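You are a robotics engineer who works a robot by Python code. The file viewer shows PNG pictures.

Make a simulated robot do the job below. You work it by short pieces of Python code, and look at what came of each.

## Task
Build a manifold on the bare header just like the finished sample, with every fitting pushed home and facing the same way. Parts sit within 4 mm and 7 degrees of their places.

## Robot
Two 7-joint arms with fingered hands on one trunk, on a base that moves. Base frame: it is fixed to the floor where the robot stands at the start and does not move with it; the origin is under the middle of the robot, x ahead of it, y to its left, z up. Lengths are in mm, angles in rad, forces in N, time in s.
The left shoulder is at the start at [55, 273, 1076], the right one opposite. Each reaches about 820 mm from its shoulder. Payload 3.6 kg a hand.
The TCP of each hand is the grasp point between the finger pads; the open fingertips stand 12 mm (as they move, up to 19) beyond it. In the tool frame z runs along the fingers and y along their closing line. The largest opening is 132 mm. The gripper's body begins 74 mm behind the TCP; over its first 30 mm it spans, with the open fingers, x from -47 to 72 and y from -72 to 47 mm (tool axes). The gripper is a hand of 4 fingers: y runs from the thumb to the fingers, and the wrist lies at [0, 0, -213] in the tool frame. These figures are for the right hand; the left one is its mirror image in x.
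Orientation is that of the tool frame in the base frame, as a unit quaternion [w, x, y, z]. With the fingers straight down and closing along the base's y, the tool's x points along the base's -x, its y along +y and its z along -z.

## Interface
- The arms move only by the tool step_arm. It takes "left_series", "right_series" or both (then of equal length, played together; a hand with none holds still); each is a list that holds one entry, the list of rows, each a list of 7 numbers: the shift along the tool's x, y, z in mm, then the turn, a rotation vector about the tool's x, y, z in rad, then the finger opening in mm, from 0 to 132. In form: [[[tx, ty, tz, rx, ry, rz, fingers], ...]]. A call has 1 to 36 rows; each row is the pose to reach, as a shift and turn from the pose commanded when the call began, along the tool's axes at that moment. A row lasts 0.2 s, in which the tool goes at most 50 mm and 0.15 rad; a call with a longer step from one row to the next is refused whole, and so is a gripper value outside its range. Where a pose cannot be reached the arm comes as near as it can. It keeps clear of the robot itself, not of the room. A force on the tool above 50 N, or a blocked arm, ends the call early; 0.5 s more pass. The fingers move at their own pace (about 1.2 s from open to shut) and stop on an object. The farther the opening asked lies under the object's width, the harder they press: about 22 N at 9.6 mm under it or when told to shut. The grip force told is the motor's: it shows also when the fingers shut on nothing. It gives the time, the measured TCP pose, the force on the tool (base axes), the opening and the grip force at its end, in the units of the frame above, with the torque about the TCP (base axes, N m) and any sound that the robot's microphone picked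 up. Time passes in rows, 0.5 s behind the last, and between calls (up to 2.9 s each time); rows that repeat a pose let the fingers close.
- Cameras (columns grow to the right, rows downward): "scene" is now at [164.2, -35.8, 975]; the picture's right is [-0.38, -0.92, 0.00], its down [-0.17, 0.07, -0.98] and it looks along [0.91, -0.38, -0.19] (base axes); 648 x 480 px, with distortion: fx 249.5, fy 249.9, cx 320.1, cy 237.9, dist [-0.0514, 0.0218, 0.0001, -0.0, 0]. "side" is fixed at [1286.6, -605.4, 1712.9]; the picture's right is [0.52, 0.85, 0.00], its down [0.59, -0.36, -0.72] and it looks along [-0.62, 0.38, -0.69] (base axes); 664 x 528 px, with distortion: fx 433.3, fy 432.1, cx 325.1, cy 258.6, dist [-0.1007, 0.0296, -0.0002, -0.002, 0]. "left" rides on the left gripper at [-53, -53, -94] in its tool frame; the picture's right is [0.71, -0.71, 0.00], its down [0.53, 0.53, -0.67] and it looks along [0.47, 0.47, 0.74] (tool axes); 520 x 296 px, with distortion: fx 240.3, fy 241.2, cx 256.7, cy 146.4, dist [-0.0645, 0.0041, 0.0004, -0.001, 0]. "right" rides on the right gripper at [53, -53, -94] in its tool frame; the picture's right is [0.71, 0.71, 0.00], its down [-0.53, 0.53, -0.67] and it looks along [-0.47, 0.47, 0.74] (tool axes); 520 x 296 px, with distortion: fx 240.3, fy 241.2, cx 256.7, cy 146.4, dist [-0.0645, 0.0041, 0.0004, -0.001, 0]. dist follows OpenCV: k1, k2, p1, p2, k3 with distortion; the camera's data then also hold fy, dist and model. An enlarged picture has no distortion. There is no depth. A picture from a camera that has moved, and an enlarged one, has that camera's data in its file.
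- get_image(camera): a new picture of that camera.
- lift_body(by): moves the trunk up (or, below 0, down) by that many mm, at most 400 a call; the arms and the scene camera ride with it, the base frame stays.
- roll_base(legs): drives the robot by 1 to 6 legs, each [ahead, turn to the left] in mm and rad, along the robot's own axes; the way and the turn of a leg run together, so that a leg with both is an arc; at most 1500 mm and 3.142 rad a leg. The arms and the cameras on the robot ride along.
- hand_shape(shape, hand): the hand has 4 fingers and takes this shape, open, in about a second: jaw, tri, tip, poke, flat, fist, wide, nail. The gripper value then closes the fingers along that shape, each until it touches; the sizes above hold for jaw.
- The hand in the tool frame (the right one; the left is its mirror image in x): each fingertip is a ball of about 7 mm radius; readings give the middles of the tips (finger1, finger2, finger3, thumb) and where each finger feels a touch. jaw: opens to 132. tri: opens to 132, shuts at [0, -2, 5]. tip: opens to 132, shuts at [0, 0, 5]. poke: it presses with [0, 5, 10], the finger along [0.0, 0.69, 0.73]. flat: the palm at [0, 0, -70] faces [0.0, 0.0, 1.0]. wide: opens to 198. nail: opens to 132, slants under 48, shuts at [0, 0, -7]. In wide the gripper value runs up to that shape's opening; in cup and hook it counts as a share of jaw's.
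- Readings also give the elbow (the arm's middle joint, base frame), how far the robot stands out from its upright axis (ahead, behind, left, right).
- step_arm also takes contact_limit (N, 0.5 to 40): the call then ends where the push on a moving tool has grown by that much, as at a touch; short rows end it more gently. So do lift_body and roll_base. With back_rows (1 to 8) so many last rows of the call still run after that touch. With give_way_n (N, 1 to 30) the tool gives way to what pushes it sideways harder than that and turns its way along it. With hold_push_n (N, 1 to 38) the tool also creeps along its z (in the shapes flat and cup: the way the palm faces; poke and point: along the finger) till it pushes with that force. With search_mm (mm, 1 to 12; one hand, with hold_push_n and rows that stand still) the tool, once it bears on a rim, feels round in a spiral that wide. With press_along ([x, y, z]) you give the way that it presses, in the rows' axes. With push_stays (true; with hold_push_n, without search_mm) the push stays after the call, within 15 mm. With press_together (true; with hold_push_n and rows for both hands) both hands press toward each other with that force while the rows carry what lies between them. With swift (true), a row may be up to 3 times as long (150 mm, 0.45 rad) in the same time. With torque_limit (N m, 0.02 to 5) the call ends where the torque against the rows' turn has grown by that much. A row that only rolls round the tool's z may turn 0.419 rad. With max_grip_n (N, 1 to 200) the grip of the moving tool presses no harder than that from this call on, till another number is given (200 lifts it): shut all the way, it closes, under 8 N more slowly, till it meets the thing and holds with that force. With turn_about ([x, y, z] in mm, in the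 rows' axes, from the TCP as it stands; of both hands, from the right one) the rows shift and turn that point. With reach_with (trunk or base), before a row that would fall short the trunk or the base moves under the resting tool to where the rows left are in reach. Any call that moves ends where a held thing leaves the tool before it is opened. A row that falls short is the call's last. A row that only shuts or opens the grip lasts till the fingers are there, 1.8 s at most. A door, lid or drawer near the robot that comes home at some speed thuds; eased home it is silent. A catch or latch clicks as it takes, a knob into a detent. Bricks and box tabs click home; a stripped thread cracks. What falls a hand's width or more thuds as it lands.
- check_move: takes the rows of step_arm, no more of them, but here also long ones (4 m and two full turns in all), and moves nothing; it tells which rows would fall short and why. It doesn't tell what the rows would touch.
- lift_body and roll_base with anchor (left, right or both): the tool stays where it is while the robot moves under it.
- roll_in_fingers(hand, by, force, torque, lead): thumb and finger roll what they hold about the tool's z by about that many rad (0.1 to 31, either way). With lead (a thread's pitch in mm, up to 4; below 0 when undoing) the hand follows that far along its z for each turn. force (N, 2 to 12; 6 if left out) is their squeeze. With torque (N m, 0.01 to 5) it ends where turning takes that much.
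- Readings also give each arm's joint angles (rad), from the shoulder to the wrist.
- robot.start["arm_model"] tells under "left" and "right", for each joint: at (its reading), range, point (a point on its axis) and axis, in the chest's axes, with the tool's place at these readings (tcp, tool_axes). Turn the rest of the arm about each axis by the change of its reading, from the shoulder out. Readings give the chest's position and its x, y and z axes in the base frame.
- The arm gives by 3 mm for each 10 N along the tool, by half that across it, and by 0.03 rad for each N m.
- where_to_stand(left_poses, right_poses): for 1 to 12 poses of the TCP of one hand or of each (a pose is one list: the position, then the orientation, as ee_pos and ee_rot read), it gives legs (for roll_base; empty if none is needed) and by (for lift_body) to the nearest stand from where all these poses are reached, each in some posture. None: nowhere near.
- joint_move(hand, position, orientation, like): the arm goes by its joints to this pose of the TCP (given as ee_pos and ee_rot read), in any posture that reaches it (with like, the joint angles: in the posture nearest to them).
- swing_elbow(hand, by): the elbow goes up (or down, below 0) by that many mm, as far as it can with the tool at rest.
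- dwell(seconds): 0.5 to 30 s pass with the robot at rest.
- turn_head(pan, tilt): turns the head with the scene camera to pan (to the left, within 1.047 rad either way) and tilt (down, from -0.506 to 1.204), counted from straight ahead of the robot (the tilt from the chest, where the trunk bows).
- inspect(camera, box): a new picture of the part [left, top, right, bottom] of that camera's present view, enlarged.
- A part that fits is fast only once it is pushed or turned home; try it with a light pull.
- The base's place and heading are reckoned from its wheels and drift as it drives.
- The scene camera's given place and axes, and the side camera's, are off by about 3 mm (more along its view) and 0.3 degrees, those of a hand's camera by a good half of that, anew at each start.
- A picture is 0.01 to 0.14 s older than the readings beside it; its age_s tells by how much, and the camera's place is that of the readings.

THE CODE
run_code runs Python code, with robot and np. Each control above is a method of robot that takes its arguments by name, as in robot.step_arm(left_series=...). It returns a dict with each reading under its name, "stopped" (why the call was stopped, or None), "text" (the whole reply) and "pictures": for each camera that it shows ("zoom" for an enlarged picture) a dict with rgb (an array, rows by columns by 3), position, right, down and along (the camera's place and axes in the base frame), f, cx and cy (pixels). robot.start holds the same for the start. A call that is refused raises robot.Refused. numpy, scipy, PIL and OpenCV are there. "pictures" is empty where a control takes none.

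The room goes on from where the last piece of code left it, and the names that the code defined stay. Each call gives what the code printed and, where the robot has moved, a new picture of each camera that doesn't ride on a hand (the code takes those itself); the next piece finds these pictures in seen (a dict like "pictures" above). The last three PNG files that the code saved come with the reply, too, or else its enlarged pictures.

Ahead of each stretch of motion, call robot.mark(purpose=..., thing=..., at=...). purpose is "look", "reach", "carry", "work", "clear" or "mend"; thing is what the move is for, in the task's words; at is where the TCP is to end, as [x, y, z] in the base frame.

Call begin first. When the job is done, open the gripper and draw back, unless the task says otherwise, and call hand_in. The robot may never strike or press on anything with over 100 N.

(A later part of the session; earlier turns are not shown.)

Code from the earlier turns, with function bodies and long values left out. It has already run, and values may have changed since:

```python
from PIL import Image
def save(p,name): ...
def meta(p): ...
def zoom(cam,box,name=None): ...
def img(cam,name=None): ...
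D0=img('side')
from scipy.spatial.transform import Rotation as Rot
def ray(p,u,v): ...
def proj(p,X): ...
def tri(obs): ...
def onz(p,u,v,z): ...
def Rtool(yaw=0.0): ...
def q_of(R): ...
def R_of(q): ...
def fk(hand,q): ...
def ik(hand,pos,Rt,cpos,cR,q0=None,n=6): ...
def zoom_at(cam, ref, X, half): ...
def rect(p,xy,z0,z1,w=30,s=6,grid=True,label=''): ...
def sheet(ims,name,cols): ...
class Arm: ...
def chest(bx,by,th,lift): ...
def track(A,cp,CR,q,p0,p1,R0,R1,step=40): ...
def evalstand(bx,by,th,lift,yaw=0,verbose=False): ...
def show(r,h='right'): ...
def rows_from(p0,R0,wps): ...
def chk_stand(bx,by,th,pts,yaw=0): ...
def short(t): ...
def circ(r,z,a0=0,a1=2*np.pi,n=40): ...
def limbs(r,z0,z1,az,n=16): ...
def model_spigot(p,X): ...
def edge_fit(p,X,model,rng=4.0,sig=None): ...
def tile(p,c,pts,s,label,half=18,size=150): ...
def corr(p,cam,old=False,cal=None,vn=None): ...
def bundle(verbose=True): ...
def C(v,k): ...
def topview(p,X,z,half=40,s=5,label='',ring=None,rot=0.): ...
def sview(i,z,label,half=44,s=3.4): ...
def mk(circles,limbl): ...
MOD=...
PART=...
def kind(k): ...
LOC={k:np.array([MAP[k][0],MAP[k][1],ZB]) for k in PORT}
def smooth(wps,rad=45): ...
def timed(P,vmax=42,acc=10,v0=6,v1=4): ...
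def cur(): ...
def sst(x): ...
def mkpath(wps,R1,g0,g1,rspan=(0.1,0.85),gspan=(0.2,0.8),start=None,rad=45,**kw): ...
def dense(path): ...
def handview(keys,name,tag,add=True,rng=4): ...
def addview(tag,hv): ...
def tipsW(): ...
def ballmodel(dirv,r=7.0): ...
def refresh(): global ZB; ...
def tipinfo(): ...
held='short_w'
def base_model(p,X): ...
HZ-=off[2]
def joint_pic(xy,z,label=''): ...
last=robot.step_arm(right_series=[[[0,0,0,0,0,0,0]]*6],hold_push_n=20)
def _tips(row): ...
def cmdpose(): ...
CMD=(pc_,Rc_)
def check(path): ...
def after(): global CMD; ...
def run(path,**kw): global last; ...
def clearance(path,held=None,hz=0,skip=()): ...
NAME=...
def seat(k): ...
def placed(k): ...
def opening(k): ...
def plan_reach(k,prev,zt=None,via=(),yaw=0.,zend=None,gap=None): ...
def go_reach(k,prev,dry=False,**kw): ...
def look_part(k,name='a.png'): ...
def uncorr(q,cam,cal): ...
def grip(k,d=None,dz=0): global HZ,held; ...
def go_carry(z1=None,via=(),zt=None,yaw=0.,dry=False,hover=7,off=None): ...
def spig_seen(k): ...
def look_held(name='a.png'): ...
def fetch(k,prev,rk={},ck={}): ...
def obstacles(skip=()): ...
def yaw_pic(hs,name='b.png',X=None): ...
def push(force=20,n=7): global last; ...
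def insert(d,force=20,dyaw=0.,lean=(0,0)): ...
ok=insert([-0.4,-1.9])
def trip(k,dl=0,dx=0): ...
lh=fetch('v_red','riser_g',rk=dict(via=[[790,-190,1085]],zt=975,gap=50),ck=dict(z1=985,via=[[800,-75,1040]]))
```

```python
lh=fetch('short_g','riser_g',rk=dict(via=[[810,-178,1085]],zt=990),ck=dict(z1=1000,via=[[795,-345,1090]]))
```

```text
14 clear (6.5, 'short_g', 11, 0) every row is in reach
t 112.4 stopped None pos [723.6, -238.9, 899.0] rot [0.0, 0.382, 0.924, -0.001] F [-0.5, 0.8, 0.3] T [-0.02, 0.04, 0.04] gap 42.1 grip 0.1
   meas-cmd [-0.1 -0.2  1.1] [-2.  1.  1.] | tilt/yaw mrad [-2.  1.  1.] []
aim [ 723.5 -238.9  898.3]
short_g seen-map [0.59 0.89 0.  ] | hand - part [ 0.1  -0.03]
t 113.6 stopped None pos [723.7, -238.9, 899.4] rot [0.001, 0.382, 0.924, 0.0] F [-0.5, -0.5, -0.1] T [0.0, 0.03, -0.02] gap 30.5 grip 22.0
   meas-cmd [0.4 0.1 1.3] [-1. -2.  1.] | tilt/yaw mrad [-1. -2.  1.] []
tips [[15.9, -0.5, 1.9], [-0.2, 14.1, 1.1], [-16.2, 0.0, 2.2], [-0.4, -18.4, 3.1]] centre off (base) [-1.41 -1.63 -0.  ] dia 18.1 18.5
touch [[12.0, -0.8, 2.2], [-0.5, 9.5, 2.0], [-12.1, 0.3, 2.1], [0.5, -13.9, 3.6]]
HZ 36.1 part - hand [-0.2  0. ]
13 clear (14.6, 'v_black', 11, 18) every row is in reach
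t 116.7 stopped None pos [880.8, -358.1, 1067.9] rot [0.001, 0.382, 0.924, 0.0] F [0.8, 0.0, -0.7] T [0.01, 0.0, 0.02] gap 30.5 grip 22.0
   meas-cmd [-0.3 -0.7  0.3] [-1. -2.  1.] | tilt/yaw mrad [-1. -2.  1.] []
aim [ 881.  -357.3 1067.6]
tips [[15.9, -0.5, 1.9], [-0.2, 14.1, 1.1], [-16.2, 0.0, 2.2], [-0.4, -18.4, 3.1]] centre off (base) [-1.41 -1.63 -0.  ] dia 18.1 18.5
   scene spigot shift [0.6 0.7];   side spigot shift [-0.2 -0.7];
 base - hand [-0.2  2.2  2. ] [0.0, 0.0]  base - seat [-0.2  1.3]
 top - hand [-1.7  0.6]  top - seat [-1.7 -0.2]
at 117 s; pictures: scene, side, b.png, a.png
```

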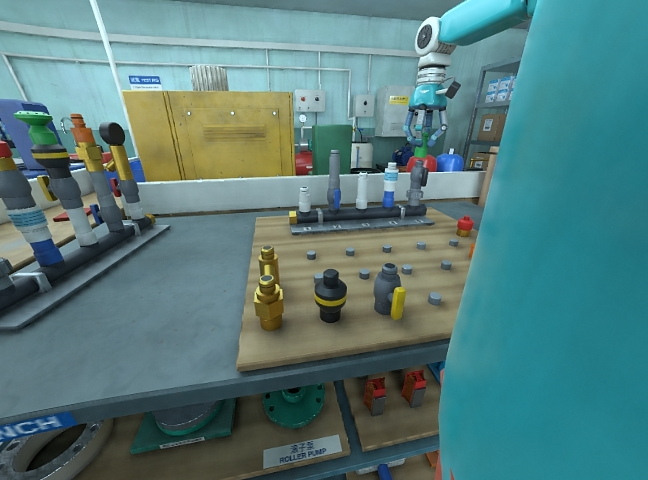

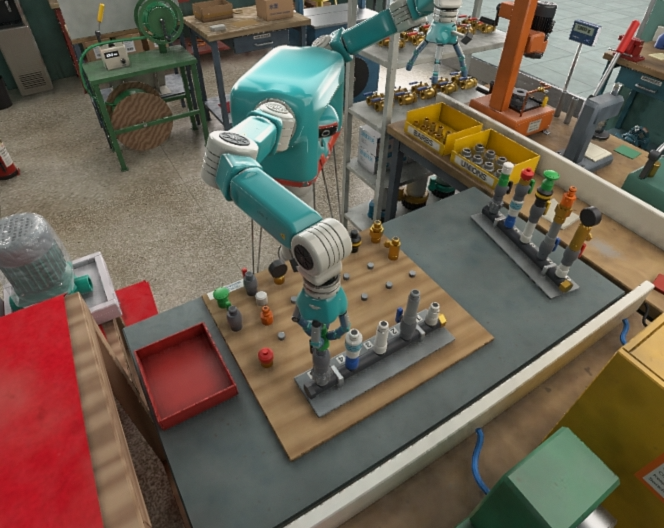

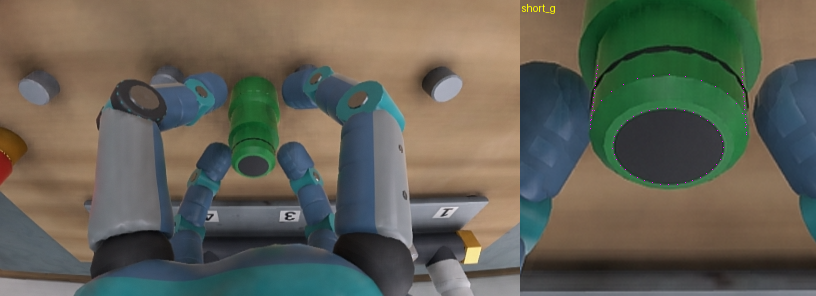

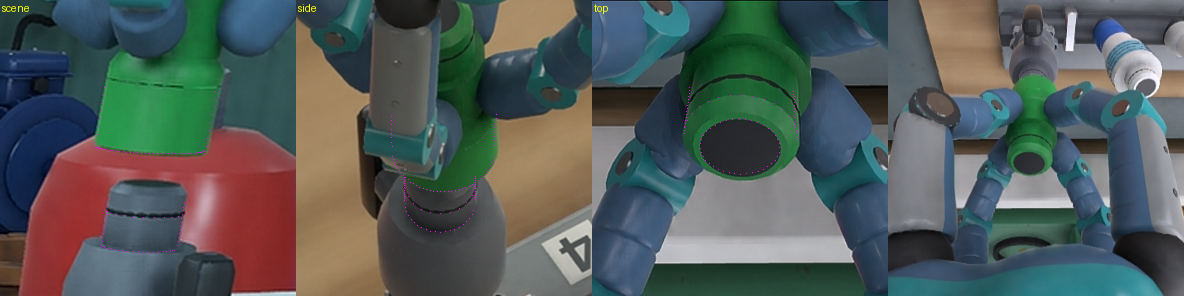

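```python
ok=insert([-0.5,-1.3],lean=(-1.0,-1.3))
if ok:
    robot.mark(purpose='clear',thing=NAME['short_g'],at=[float(CMD[0][0]),float(CMD[0][1]),1190.])
    p0=np.array([CMD[0][0],CMD[0][1],cur()[0][2]])
    run([(p0,CMD[1],0),(p0,CMD[1],48)])
    last=robot.lift_body(by=150); show(last); after(); print(last['chest position'],last['chest axes'],last['right_joint angles'],last['trunk travel left (down, up)'])
```

```text
t 118.4 stopped None pos [880.7, -356.7, 1047.3] rot [-0.003, 0.383, 0.924, -0.013] F [-0.1, 0.5, -0.6] T [-0.05, 0.04, -0.05] gap 30.6 grip 22.4
   meas-cmd [-0.5  0.8  0.7] [ 1. -2. -0.] | tilt/yaw mrad [-22.  15.  -0.] []
above home by 2.7
t 119.9 stopped None pos [880.2, -356.0, 1041.6] rot [0.0, 0.385, 0.923, -0.01] F [1.0, -0.1, 19.8] T [-0.05, 0.02, 0.0] gap 31.8 grip 22.2
   meas-cmd [-1.1  1.4 10.2] [  4. -10.  -5.] | tilt/yaw mrad [-18.   8.  -5.] ['heard: snap']
tips [[15.9, -0.5, 1.9], [0.5, 13.7, 0.4], [-16.2, 0.0, 2.2], [-0.4, -18.4, 3.1]] centre off (base) [-1.56 -1.76  0.04] dia 18.1 18.1
hand over seat [-0.6  1.3 33.1] HZ 36.1
t 121.3 stopped None pos [880.8, -358.9, 1041.6] rot [-0.003, 0.384, 0.923, -0.012] F [-0.4, 0.3, -1.5] T [0.02, -0.01, -0.04] gap 48.3 grip 0.0
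   meas-cmd [-0.1 -0.8  0.2] [ 3. -3. -3.] | tilt/yaw mrad [-20.  15.  -3.] []
t 123.8 stopped None pos [881.8, -356.1, 1190.9] rot [-0.004, 0.384, 0.923, -0.012] F [-0.6, -0.3, 0.0] T [0.01, 0.0, 0.03] gap 48.3 grip 0.0
   meas-cmd [ 0.9  1.9 -0.7] [ 3. -1. -3.] | tilt/yaw mrad [-19.  17.  -3.] []
[137.1, -22.1, 1336.8] [[0.7194, 0.6946, -0.0019], [-0.6946, 0.7194, 0.0003], [0.0015, 0.0011, 1.0]] [0.71, 1.799, -0.927, 1.016, 1.885, -1.532, -0.56] [-615.0, 60.0]
at 124 s; pictures: scene, side, c.png
```

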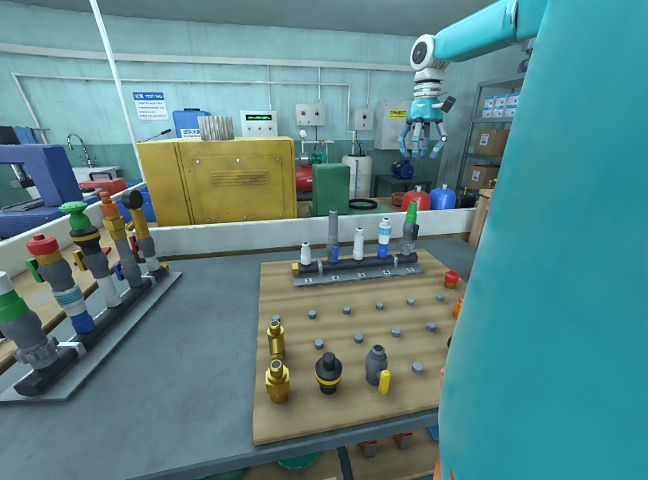

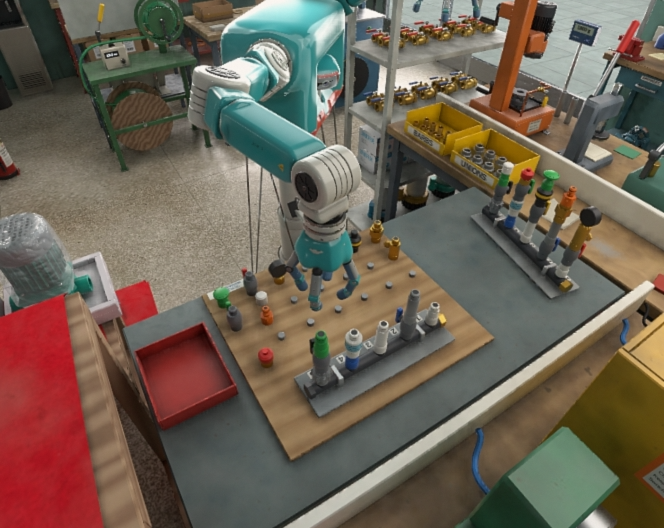

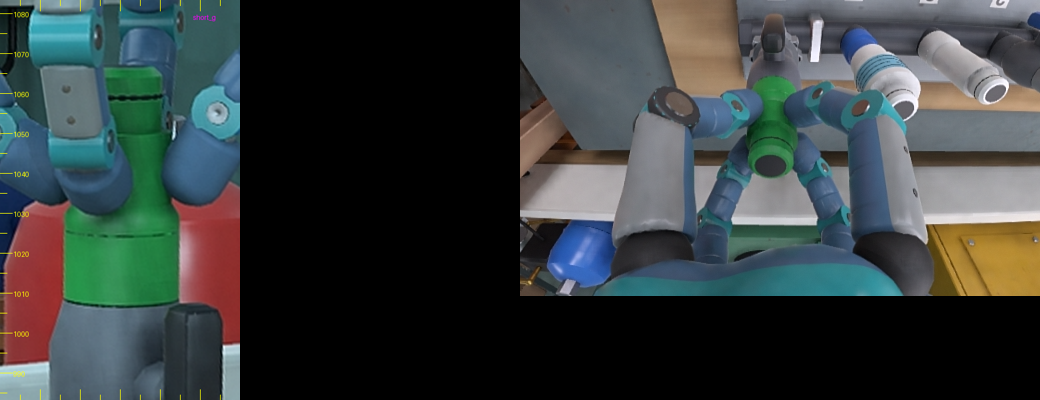

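```python
def survey(keys,name='a.png'):
    Sp=img('scene'); ims=[]; out={}
    for k in keys:
        X=LOC[k]+[0,0,PART[kind(k)][0]]; o=[]
        for cam,ref in (('scene',Sp),('side',D0)):
            p=corr(zoom_at(cam,corr(ref,cam),X,44),cam); c,pts,sc,s_=edge_fit(p,X,MOD.get(k,model_spigot),rng=4); o.append((p,*c)); ims.append(tile(p,c,pts,s_,f'{cam} {k}'))
        Y,e=tri(o); print(k,'top - nominal',(Y-X).round(1),e); out[k]=Y-X
    sheet(ims,name,10); return out
sv=survey(['short_w','riser_g','riser_w','filter','short_g','ystr','hex'])
def reach_free(k,via=(),zt=None,gap=None,yaw=0.,dry=False):
    tgt=LOC[k]+[0,0,PART[kind(k)][4]+5]; z2=zt or LOC[k][2]+PART[kind(k)][0]+52
    body=mkpath([*via,[tgt[0],tgt[1],z2],tgt],Rtool(yaw),last['right_finger_gap'],gap or opening(k),start=CMD,rad=40,vmax=44,acc=11,gspan=(0.25,0.7))
    cl=clearance(dense(body)); ck=check(body); print(len(body),'clear',cl,ck)
    if dry or cl[0]<3 or 'every row' not in ck: print('NOT RUN'); return False
    robot.mark(purpose='reach',thing=NAME[k],at=[float(v) for v in tgt]); run(body); return True
reach_free('v_red',via=[[740,-365,1090]],zt=985,gap=50,dry=True)
```

```text
short_w top - nominal [-0.1 -0.4  1.7] [0.2, 0.2]
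riser_g top - nominal [0.1 0.  0.3] [0.4, 0.4]
riser_w top - nominal [ 0.1 -0.1  0.5] [0.4, 0.4]
filter top - nominal [0.1 0.1 0.7] [0.3, 0.3]
short_g top - nominal [-1.1 -0.   0.7] [0.4, 0.4]
ystr top - nominal [ 0.1 -0.1 -0.2] [0.1, 0.1]
hex top - nominal [ 0.1 -0.  -0.4] [0.1, 0.1]
14 clear (4.2, 'cap', 13, 4) every row is in reach
NOT RUN
at 124 s; pictures: scene, side, a.png
```

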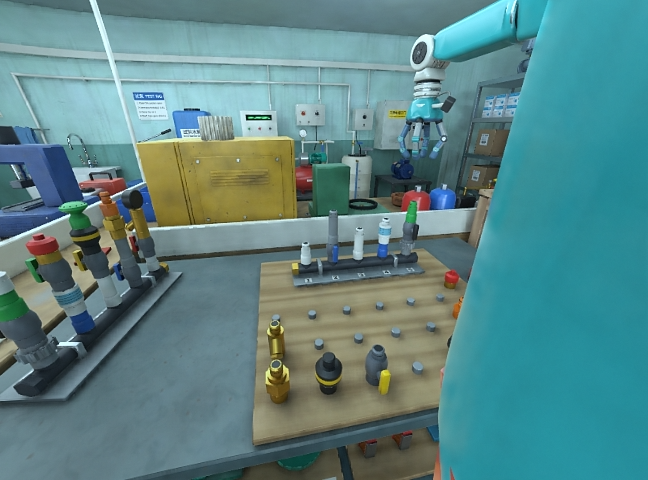

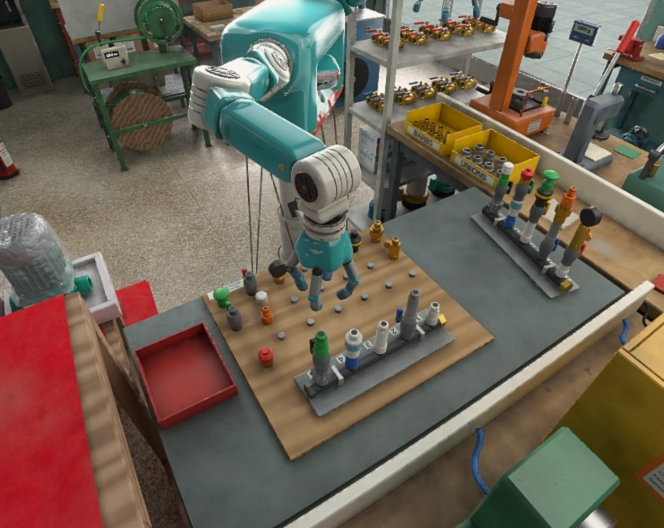

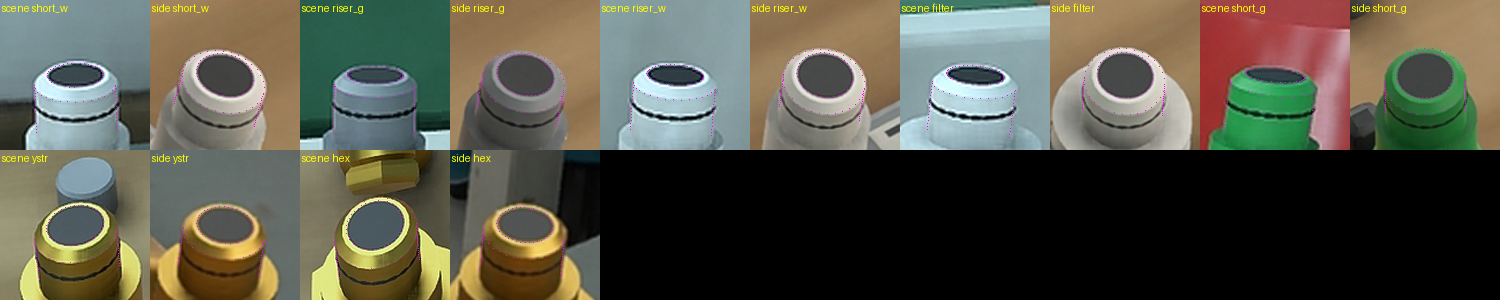

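```python
j0=joint_pic(seat('short_w'),907,'short_w'); 
def pick_and_carry(k,ck):
    d=spig_seen(k) if k not in('gauge','rose') else np.zeros(3)
    if np.hypot(d[0],d[1])>3: print('OFF: not gripped'); return None
    grip(k)
    if last['right_grip_force']<8 or len(last.get('right_touch',[]))<4: print('GRIP?'); return None
    if go_carry(**ck): return look_held()
lh=None
if reach_free('v_red',via=[[740,-365,1090]],zt=985,gap=50):
    print(last['right_joint angles'])
    lh=pick_and_carry('v_red',dict(z1=990,via=[[800,-65,1040]]))
if lh:
    yaw_pic([57],'c.png'); sheet([Image.open('c.png').crop((0,0,450,450)),j0],'c.png',2)
print(last['right_joint angles'])
```

```text
14 clear (4.2, 'cap', 13, 4) every row is in reach
t 127.1 stopped None pos [542.4, -366.1, 904.2] rot [0.001, 0.383, 0.924, 0.0] F [0.0, 0.4, 0.7] T [0.0, 0.0, -0.01] gap 50.3 grip 0.0
   meas-cmd [ 0.6  2.  -0.6] [-1. -2. -0.] | tilt/yaw mrad [-1. -2. -0.] []
[0.342, 1.861, -1.829, 2.173, 0.244, -0.321, 1.351]
v_red seen-map [-1.29 -0.02  0.  ] | hand - part [1.14 2.24]
t 128.8 stopped None pos [539.5, -370.4, 904.4] rot [0.001, 0.383, 0.924, 0.0] F [-0.9, 0.3, 0.0] T [-0.02, 0.02, 0.01] gap 30.6 grip 22.3
   meas-cmd [-0.9  0.1 -0.2] [-1. -2. -0.] | tilt/yaw mrad [-1. -2. -0.] []
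tips [[20.8, -0.3, 4.3], [-0.3, 20.9, 4.4], [-20.5, 0.1, 5.2], [-0.1, -21.1, 4.5]] centre off (base) [-0.18  0.04 -0.  ] dia 27.3 28.0
touch [[17.8, -0.3, 5.2], [0.3, 17.4, 5.2], [-17.5, -0.6, 4.7], [0.5, -17.8, 5.0]]
HZ 41.1 part - hand [1.8 2.1]
18 clear (9.0, 'cap', 0, 4) every row is in reach
t 132.8 stopped None pos [878.7, -58.4, 1013.1] rot [0.0, 0.383, 0.924, 0.0] F [0.3, 0.1, -0.5] T [-0.02, -0.01, 0.02] gap 30.5 grip 22.1
   meas-cmd [ 0.3  1.1 -0.5] [ 0.  0. -1.] | tilt/yaw mrad [ 0.  0. -0.] []
aim [ 878.4  -59.6 1013.3]
tips [[20.8, -0.3, 4.3], [-0.3, 20.9, 4.4], [-20.5, 0.1, 5.2], [-0.1, -21.1, 4.5]] centre off (base) [-0.18  0.04  0.  ] dia 27.3 28.0
   scene spigot shift [ 0.4 -0.4];   side spigot shift [-0.2  0.6];
 base - hand [ 0.3 -0.4  0.1] [0.0, 0.0]  base - seat [-1.2 -1.3]
 top - hand [1. 1.]  top - seat [-0.5  0.2]
[0.92, 1.143, -1.031, 1.026, 1.504, -1.354, 0.024]
at 133 s; pictures: scene, side, b.png, a.png, c.png
```

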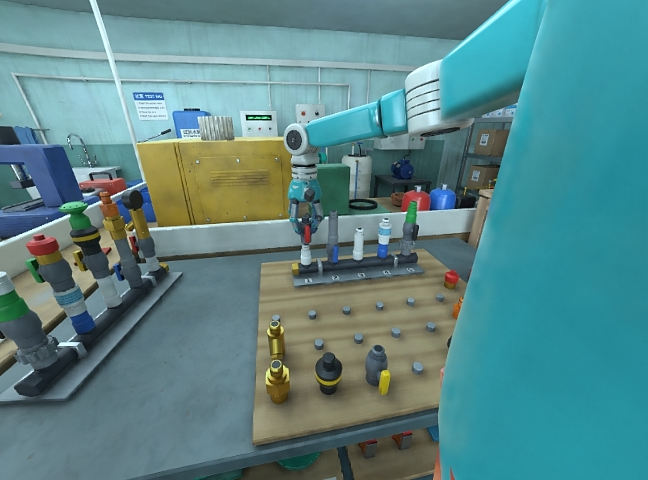

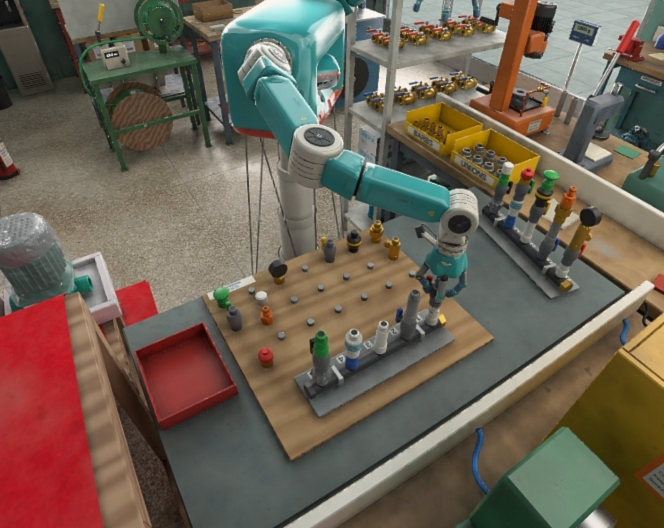

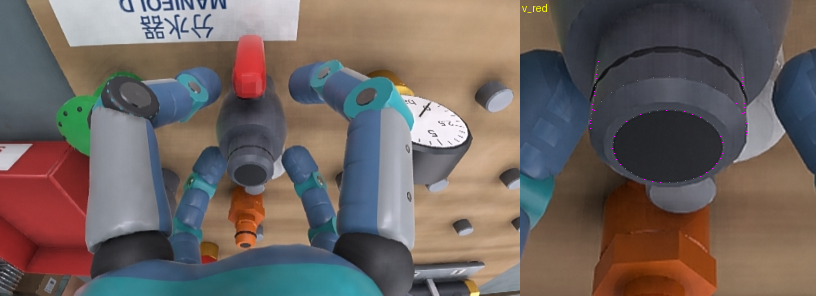

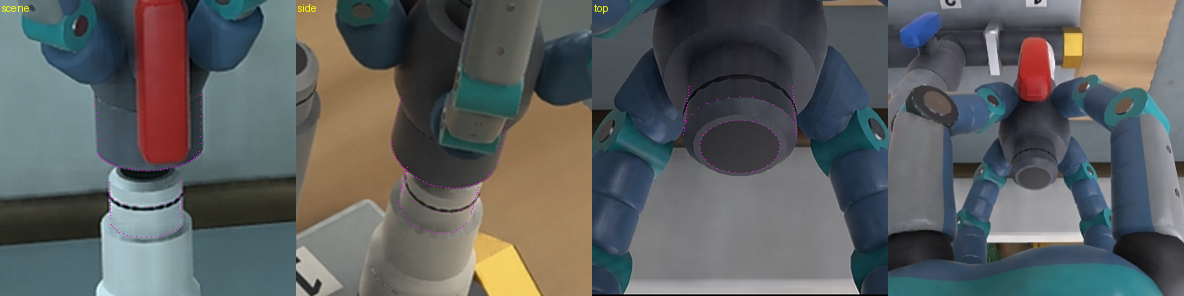

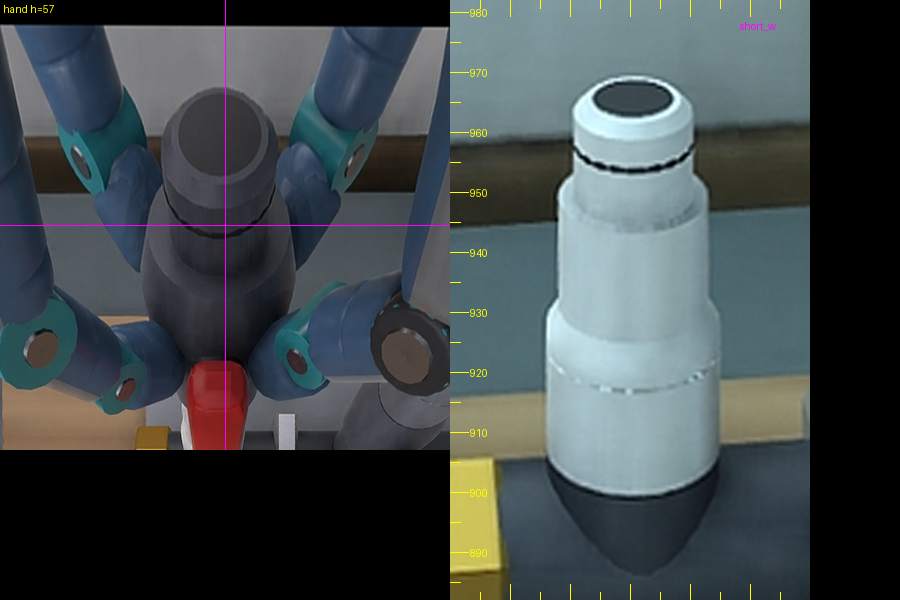

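```python
PART['ystr']=(71,55,14,19.4,62.5); PART['hex']=(71,55,19.5,19.4,62.5); PART['reg']=(71,55,20.5,41,38)
ok=insert([1.1,1.0],lean=(0.5,1.0))
if ok: lh=fetch('ystr','v_red',rk=dict(via=[[790,-20,1055]],zt=990,gap=42),ck=dict(z1=1000,via=[[800,-30,1105]]))
if lh: yaw_pic([30],'d.png')
```

```text
t 134.4 stopped None pos [879.3, -60.0, 995.8] rot [0.0, 0.384, 0.923, 0.01] F [0.8, 0.4, 5.7] T [-0.02, 0.01, 0.02] gap 30.8 grip 22.0
   meas-cmd [-0.1 -0.6  3.4] [ 4. -1. -3.] | tilt/yaw mrad [18. -8. -3.] []
above home by 5.5
t 136.1 stopped None pos [879.9, -58.9, 989.6] rot [0.001, 0.384, 0.923, 0.011] F [-0.7, -1.3, 18.2] T [-0.1, 0.05, 0.02] gap 31.4 grip 22.0
   meas-cmd [ 0.6  0.  11.1] [ 5. -3. -3.] | tilt/yaw mrad [ 20. -10.  -3.] ['heard: snap']
tips [[20.9, 0.3, 4.1], [-0.3, 20.9, 4.4], [-20.7, 0.2, 4.3], [-0.6, -20.9, 4.2]] centre off (base) [-0.07  0.07  0.  ] dia 27.6 27.8
hand over seat [-0.3 -1.3 40.5] HZ 41.1
15 clear (3.7, 'ystr.b', 12, 0) every row is in reach
t 140.3 stopped None pos [626.5, 31.8, 930.7] rot [-0.002, 0.384, 0.923, 0.0] F [-0.4, 0.1, 0.8] T [0.0, -0.02, 0.03] gap 42.3 grip 0.0
   meas-cmd [ 0.8  0.8 -0.2] [ 2.  4. -3.] | tilt/yaw mrad [ 2.  4. -3.] []
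aim [625.3  31.2 930.8]
ystr seen-map [0.08 0.91 0.  ] | hand - part [1.18 0.59]
t 142.2 stopped None pos [625.7, 29.0, 931.7] rot [-0.002, 0.384, 0.923, 0.0] F [-0.3, 1.1, 1.0] T [-0.02, 0.01, -0.01] gap 15.8 grip 15.2
   meas-cmd [ 1.3 -0.9  0.6] [ 2.  4. -3.] | tilt/yaw mrad [ 2.  4. -3.] []
tips [[15.3, 0.2, 5.4], [0.2, 15.5, 5.6], [-12.0, -0.1, 4.9], [0.0, -13.0, 3.4]] centre off (base) [-0.28  2.05  0.  ] dia 13.3 14.5
touch [[11.2, 1.3, 4.5], [0.6, 11.2, 5.0], [-8.9, 0.9, 5.0], [1.1, -8.4, 4.9]]
HZ 68.4 part - hand [-0.4  2.2]
13 clear (15.2, 'v_red', 11, 18) every row is in reach
t 145.3 stopped None pos [880.2, -60.0, 1095.3] rot [0.001, 0.383, 0.924, 0.0] F [-0.2, -0.2, -2.0] T [0.0, -0.02, -0.02] gap 16.1 grip 21.8
   meas-cmd [ 0.1 -0.7  0.2] [-1. -2. -0.] | tilt/yaw mrad [-1. -2. -0.] []
aim [ 880.6  -59.8 1095.6]
tips [[13.5, 0.4, 5.3], [-0.8, 14.7, 4.4], [-11.8, 0.3, 4.5], [-0.6, -12.6, 4.1]] centre off (base) [ 0.14  1.34 -0.  ] dia 11.3 13.3
   scene spigot shift [0.4 0.3];   side spigot shift [-0.2  0.2];
 base - hand [2.  0.7 1.9] [0.0, 0.0]  base - seat [ 2.1 -1.8]
 top - hand [0.4 3.2]  top - seat [0.4 0.8]
at 145 s; pictures: scene, side, b.png, a.png, d.png
```

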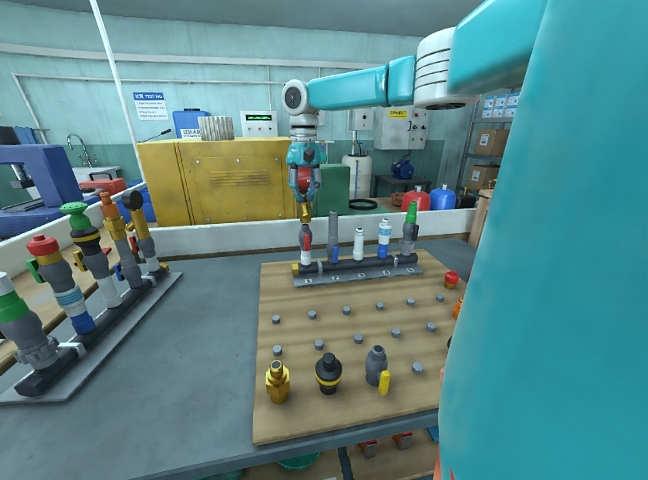

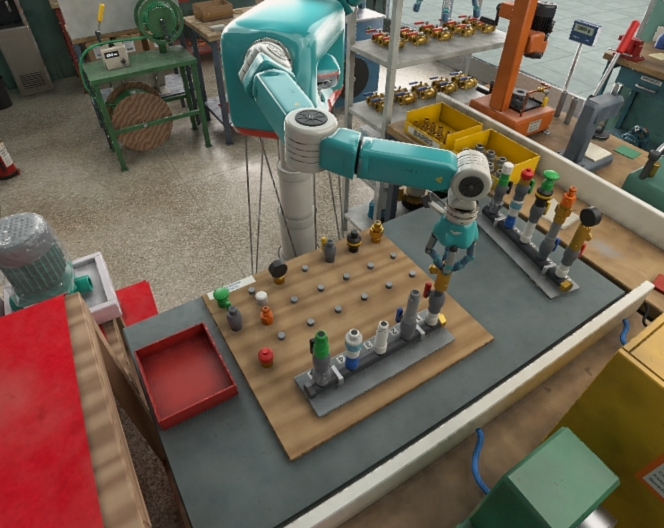

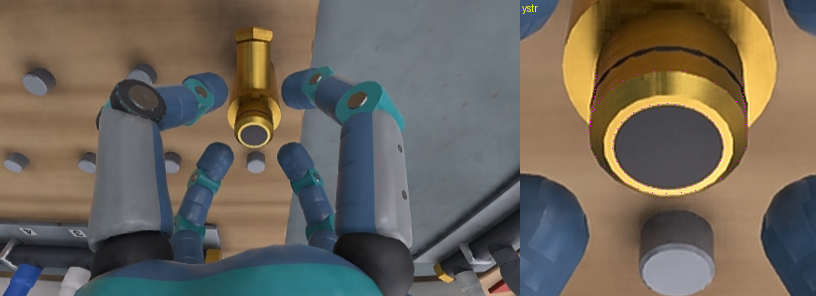

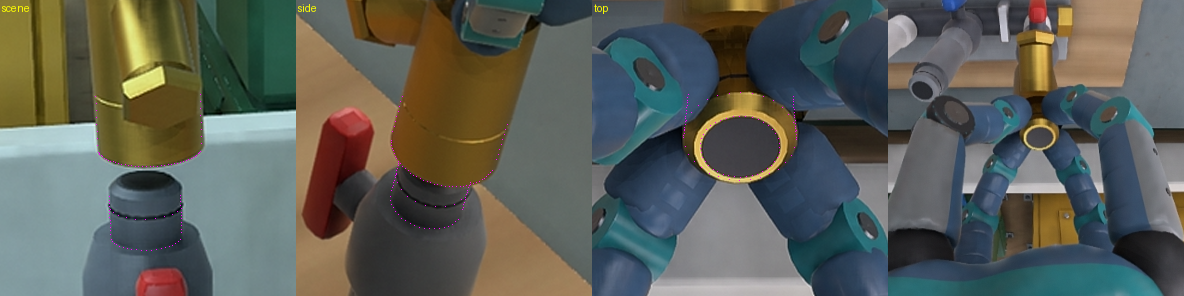

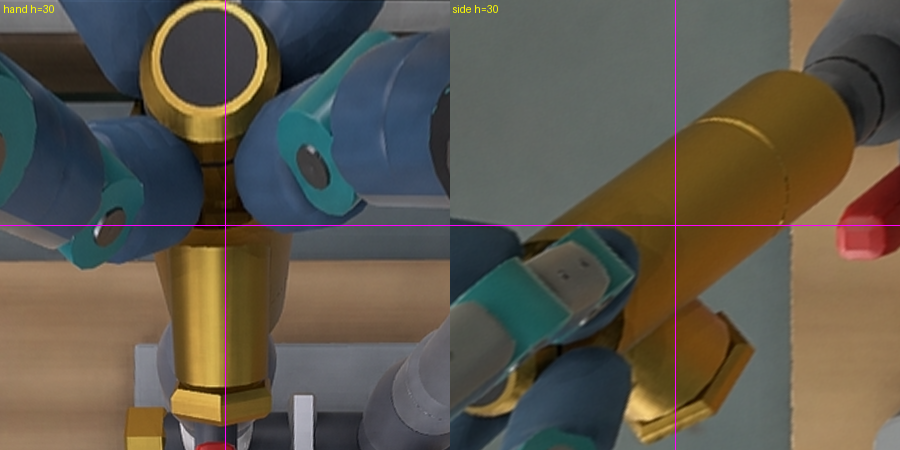

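```python
ok=insert([-2.0,1.7],lean=(-1.2,2.4))
if ok: lh=fetch('v_yellow','ystr',rk=dict(via=[[780,-80,1100],[590,-120,1000]],zt=972,gap=51),ck=dict(z1=960,via=[[600,-140,1000],[800,-205,1075]]))
if lh: yaw_pic([57],'d.png'); sheet([Image.open('d.png').crop((0,0,450,450)),Image.open('c.png')],'c.png',2)
print(last['right_joint angles'])
```

```text
t 147.0 stopped None pos [879.5, -59.8, 1075.6] rot [-0.013, 0.384, 0.923, 0.01] F [-0.3, -0.7, -1.0] T [-0.03, -0.01, 0.02] gap 16.1 grip 21.4
   meas-cmd [0.2 0.2 0.7] [-5. -1. -3.] | tilt/yaw mrad [28. 16. -3.] []
above home by 3.0
t 148.5 stopped None pos [881.1, -59.3, 1070.6] rot [-0.013, 0.383, 0.923, 0.014] F [-0.1, -1.8, 17.8] T [0.01, 0.01, 0.0] gap 16.6 grip 22.3
   meas-cmd [ 1.6  0.8 12.1] [ 2. -4. -1.] | tilt/yaw mrad [36. 13. -1.] ['heard: snap']
tips [[13.5, 0.4, 5.3], [-0.8, 14.7, 4.4], [-11.8, 0.3, 4.5], [-0.3, -11.8, 3.2]] centre off (base) [0.43 1.62 0.05] dia 11.3 12.5
hand over seat [ 0.9 -1.7 66.5] HZ 68.4
16 clear (4.1, 'ystr', 0, 0) every row is in reach
t 152.9 stopped None pos [540.7, -129.2, 905.3] rot [-0.002, 0.385, 0.923, -0.003] F [0.1, -0.5, -0.6] T [0.03, 0.0, -0.01] gap 51.9 grip 0.1
   meas-cmd [-0.4 -0.2  0.1] [-4.  6. -5.] | tilt/yaw mrad [-4.  6. -5.] []
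aim [ 540.7 -128.9  905.3]
v_yellow seen-map [-2.49  0.55  0.  ] | hand - part [-0.01 -0.32]
t 154.0 stopped None pos [540.9, -129.2, 905.4] rot [-0.002, 0.385, 0.923, -0.003] F [0.4, 1.0, -0.8] T [-0.03, 0.04, -0.01] gap 39.6 grip 21.6
   meas-cmd [-0.9 -0.8  0.5] [-4.  6. -5.] | tilt/yaw mrad [-4.  6. -5.] []
tips [[20.6, -0.1, 3.4], [0.3, 20.0, 1.6], [-20.7, -0.6, 2.5], [0.0, -22.7, 3.1]] centre off (base) [-0.92 -0.99  0.01] dia 27.3 28.7
touch [[17.0, 0.1, 3.1], [-0.2, 16.1, 2.4], [-18.3, -0.1, 2.8], [0.2, -18.4, 3.7]]
HZ 42.1 part - hand [-0.2  0.3]
15 clear (14.9, 'riser_w', 13, 18) every row is in reach
t 157.5 stopped None pos [880.1, -208.1, 1046.4] rot [0.001, 0.384, 0.923, -0.001] F [-0.4, 0.5, -0.2] T [-0.02, 0.01, -0.01] gap 39.6 grip 22.1
   meas-cmd [-0.5 -0.2 -0.5] [-3. -1. -3.] | tilt/yaw mrad [-3. -1. -3.] []
aim [ 880.7 -207.8 1046.4]
tips [[20.6, -0.1, 3.4], [0.3, 20.0, 1.6], [-20.7, -0.6, 2.5], [0.0, -22.7, 3.1]] centre off (base) [-0.92 -0.99  0.  ] dia 27.3 28.7
   scene spigot shift [0.3 0.5];   side spigot shift [0.5 0.5];
 base - hand [1.2 1.3 1.6] [0.1, 0.1]  base - seat [0.8 0.5]
 top - hand [-0.8 -0.5]  top - seat [-1.2 -1.1]
[0.714, 1.491, -0.983, 1.187, 1.693, -1.29, -0.171]
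at 157 s; pictures: scene, side, b.png, a.png, d.png
```

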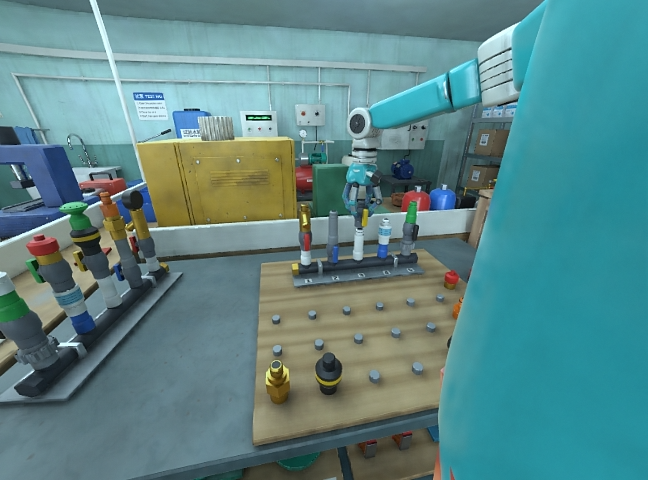

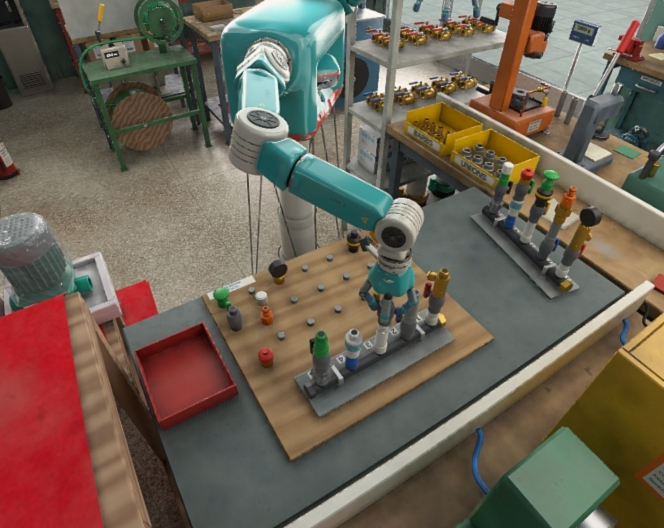

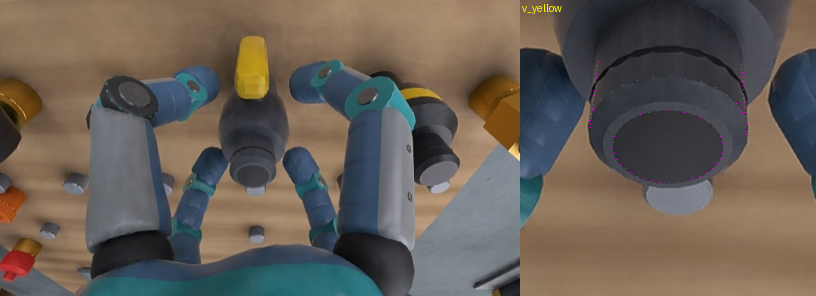

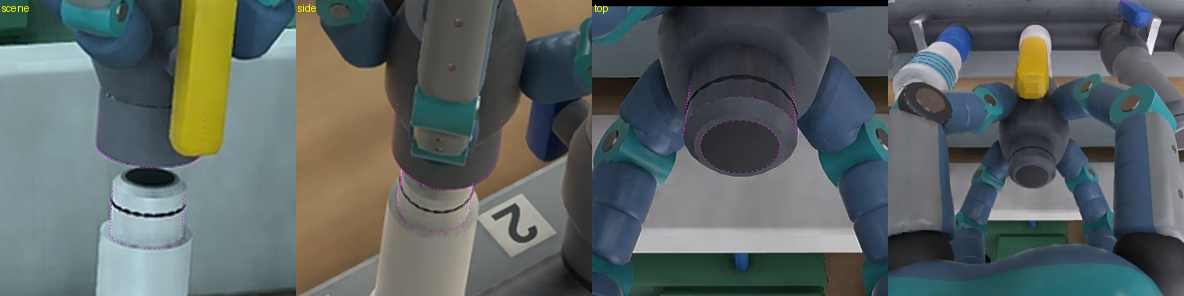

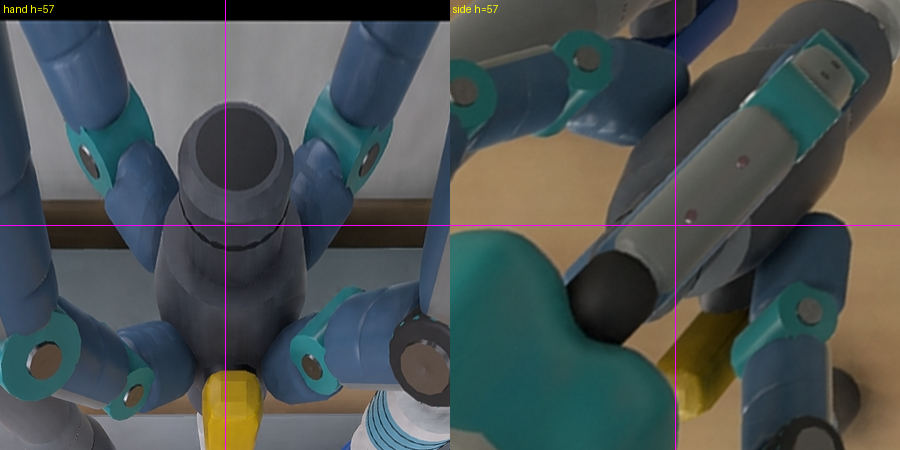

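```python
def yawtile(h=57):
    yaw_pic([h],'c2.png'); sheet([Image.open('c2.png').crop((0,0,450,450)),Image.open('c.png').crop((0,0,240,400))],'c2.png',2)
ok=insert([-0.4,-0.4],lean=(-1.2,-1.5))
if ok: lh=fetch('v_green','v_yellow',rk=dict(via=[[780,-250,1090]],zt=990,gap=51),ck=dict(z1=985,via=[[790,-295,1100]]))
if lh: yawtile()
print(last['right_joint angles'])
```

```text
t 159.1 stopped None pos [880.2, -207.7, 1028.4] rot [-0.004, 0.385, 0.923, -0.014] F [-0.2, -0.1, 5.3] T [-0.01, 0.0, -0.02] gap 39.7 grip 21.7
   meas-cmd [-0.9 -0.2  3.6] [-2.  1. -5.] | tilt/yaw mrad [-23.  18.  -5.] []
above home by 5.0
t 160.9 stopped None pos [881.3, -207.0, 1020.5] rot [-0.001, 0.385, 0.923, -0.011] F [-0.8, -0.6, 18.0] T [0.02, 0.05, 0.0] gap 40.1 grip 21.6
   meas-cmd [ 0.4  0.6 10.6] [ 2. -7. -5.] | tilt/yaw mrad [-20.  10.  -5.] ['heard: snap']
tips [[21.2, 0.2, 1.1], [0.3, 20.0, 1.6], [-21.2, 0.2, 2.0], [0.0, -22.7, 3.1]] centre off (base) [-0.96 -0.95  0.03] dia 28.4 28.7
hand over seat [ 0.8  0.4 39.2] HZ 42.1
17 clear (7.5, 'v_green', 13, 0) every row is in reach
t 165.5 stopped None pos [625.9, -448.0, 906.4] rot [-0.003, 0.381, 0.925, -0.001] F [-0.4, 0.0, -1.0] T [0.01, 0.01, 0.02] gap 50.8 grip 0.1
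   meas-cmd [-0.5 -0.4  0.8] [0. 7. 4.] | tilt/yaw mrad [0. 6. 4.] []
aim [ 626.3 -447.5  905.3]
v_green seen-map [-0.46 -0.65  0.  ] | hand - part [-0.41 -0.48]
t 166.9 stopped None pos [625.8, -448.0, 906.6] rot [-0.003, 0.381, 0.925, -0.001] F [0.4, -0.8, 0.0] T [-0.02, 0.02, -0.01] gap 40.2 grip 21.8
   meas-cmd [-0.3 -0.3  1. ] [0. 7. 4.] | tilt/yaw mrad [0. 6. 4.] []
tips [[21.2, 0.5, 2.7], [-0.2, 19.5, 3.1], [-21.7, 0.3, 3.3], [-0.5, -22.3, 3.3]] centre off (base) [-0.81 -1.17  0.  ] dia 28.9 27.8
touch [[16.9, 0.9, 3.2], [0.1, 15.7, 2.8], [-17.6, -0.2, 3.2], [0.5, -19.7, 2.5]]
HZ 43.3 part - hand [0.5 0.5]
14 clear (15.5, 'filter', 12, 18) every row is in reach
t 170.1 stopped None pos [881.7, -282.2, 1071.7] rot [0.0, 0.381, 0.925, -0.001] F [-0.9, -0.1, -0.9] T [-0.01, -0.01, -0.02] gap 40.1 grip 22.3
   meas-cmd [1.4 0.7 1.1] [-2.  0.  4.] | tilt/yaw mrad [-2.  1.  4.] []
aim [ 880.3 -282.8 1070.7]
tips [[21.2, 0.5, 2.7], [-0.2, 19.5, 3.1], [-21.7, 0.3, 3.3], [-0.5, -22.3, 3.3]] centre off (base) [-0.81 -1.17  0.  ] dia 28.9 27.8
   scene spigot shift [0.2 0.1];   side spigot shift [-0.1  0.1];
 base - hand [-0.7 -0.5  1.1] [0.2, 0.2]  base - seat [ 0.2 -0.4]
 top - hand [-2.7 -0.2]  top - seat [-1.8 -0. ]
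[0.637, 1.637, -0.997, 1.162, 1.836, -1.265, -0.353]
at 170 s; pictures: scene, side, b.png, a.png, c2.png
```

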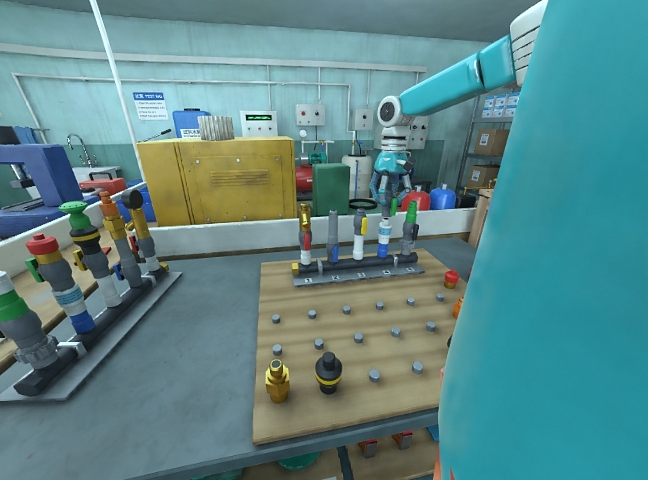

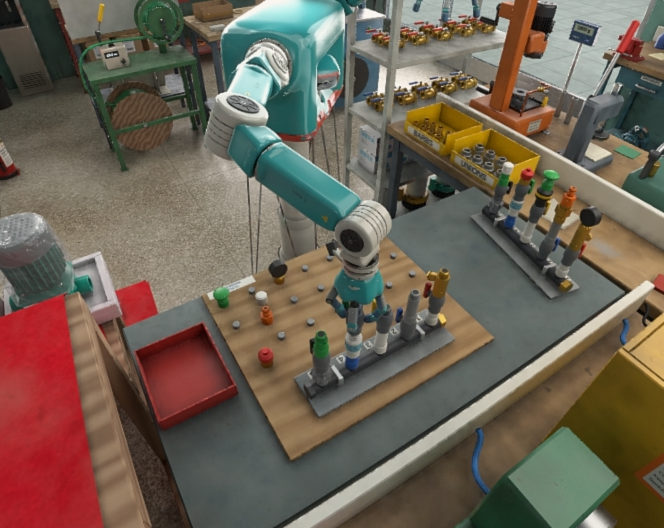

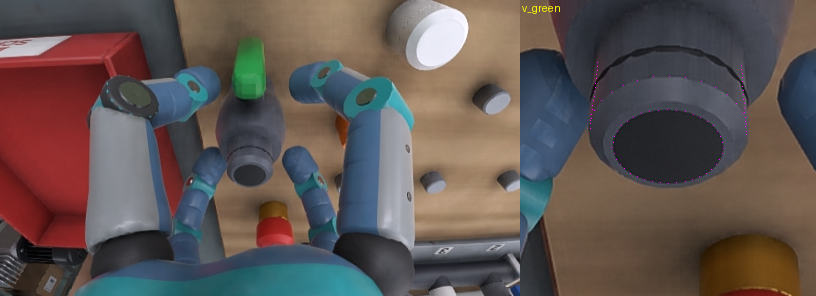

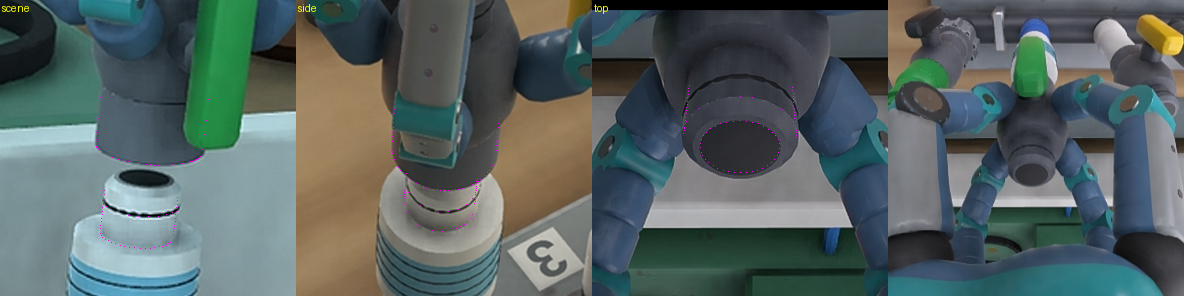

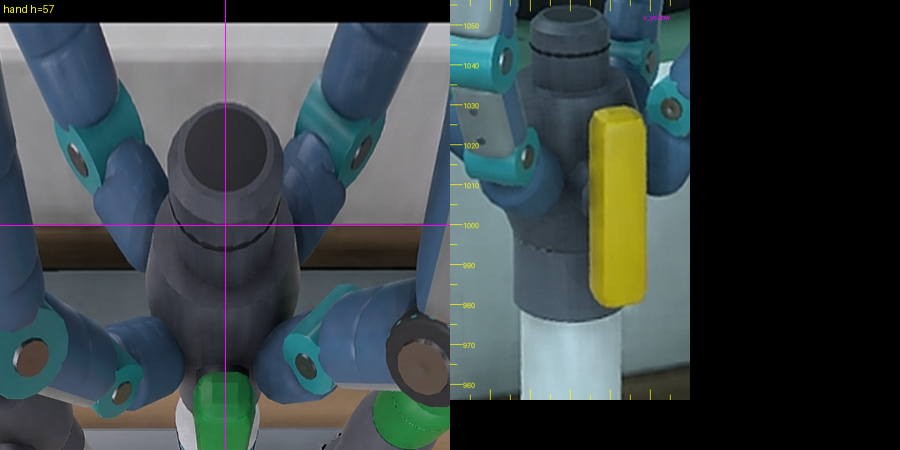

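```python
ok=insert([0.2,0.3],lean=(-1.2,0.3))
if ok: lh=fetch('reg','v_green',rk=dict(via=[[780,-235,1110],[590,-75,1005]],zt=975),ck=dict(z1=965,via=[[600,-75,1010],[790,-195,1130]]))
print(last['right_joint angles'])
```

```text
t 171.7 stopped None pos [880.6, -281.9, 1052.3] rot [-0.006, 0.382, 0.924, -0.002] F [-0.9, 1.0, 4.9] T [0.0, 0.04, -0.03] gap 40.1 grip 21.7
   meas-cmd [-0.9  0.9  2.6] [-3. -5.  1.] | tilt/yaw mrad [ 1. 13.  1.] []
above home by 4.6
t 173.4 stopped None pos [880.9, -281.1, 1045.9] rot [-0.006, 0.384, 0.923, -0.001] F [-0.5, 1.2, 17.0] T [-0.06, 0.03, 0.03] gap 40.2 grip 21.8
   meas-cmd [-0.1  1.9 11.9] [-2. -5. -3.] | tilt/yaw mrad [ 3. 12. -3.] ['heard: snap']
tips [[19.5, -0.5, 1.7], [0.4, 20.0, 1.8], [-21.7, 0.3, 3.3], [0.5, -21.4, 3.1]] centre off (base) [ 0.28 -1.27 -0.01] dia 27.2 27.4
hand over seat [ 0.1  1.3 41.5] HZ 43.3
18 clear (7.9, 'v_green', 0, 0) every row is in reach
t 178.2 stopped None pos [540.0, -48.9, 907.6] rot [0.001, 0.382, 0.924, 0.0] F [-0.5, -0.2, -0.1] T [-0.02, -0.04, 0.06] gap 59.3 grip 0.0
   meas-cmd [-0.5 -0.2  1.3] [-1. -2.  1.] | tilt/yaw mrad [-1. -2.  1.] []
aim [540.5 -49.1 906.3]
reg seen-map [1.26 0.14 0.  ] | hand - part [-0.47  0.24]
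t 180.2 stopped None pos [540.5, -49.9, 905.2] rot [0.001, 0.382, 0.924, 0.0] F [-0.4, -0.3, -0.5] T [0.03, 0.04, 0.03] gap 36.6 grip 22.2
   meas-cmd [-0.4 -0.1 -0.6] [-1. -2.  1.] | tilt/yaw mrad [-1. -2.  1.] []
tips [[24.4, 0.4, 5.5], [0.3, 24.4, 4.1], [-24.7, 0.4, 3.8], [0.8, -24.1, 4.7]] centre off (base) [0.21 0.   0.  ] dia 35.1 34.5
touch [[21.6, 0.0, 5.7], [-0.9, 20.6, 5.0], [-20.2, -0.2, 3.9], [0.3, -19.9, 4.3]]
HZ 41.9 part - hand [-0.   0.8]
16 clear (15.1, 'v_yellow', 14, 18) every row is in reach
t 183.9 stopped None pos [880.6, -208.5, 1101.9] rot [0.001, 0.382, 0.924, 0.0] F [1.0, 0.0, -0.5] T [0.01, 0.01, 0.01] gap 36.7 grip 22.1
   meas-cmd [ 0.2 -0.2  0.1] [-1. -2.  1.] | tilt/yaw mrad [-1. -2.  1.] []
aim [ 880.6 -208.2 1101.2]
tips [[24.4, 0.4, 5.5], [0.3, 24.4, 4.1], [-24.7, 0.4, 3.8], [0.8, -24.1, 4.7]] centre off (base) [0.21 0.   0.  ] dia 35.1 34.5
   scene spigot shift [ 0.3 -0.7];   side spigot shift [0.3 0.3];
 base - hand [0.8 2.  0.3] [0.1, 0.1]  base - seat [1.  0.9]
 top - hand [2.3 2.8]  top - seat [2.3 1.8]
[0.756, 1.557, -0.916, 1.229, 1.7, -1.405, -0.166]
at 184 s; pictures: scene, side, c.png, b.png, a.png
```

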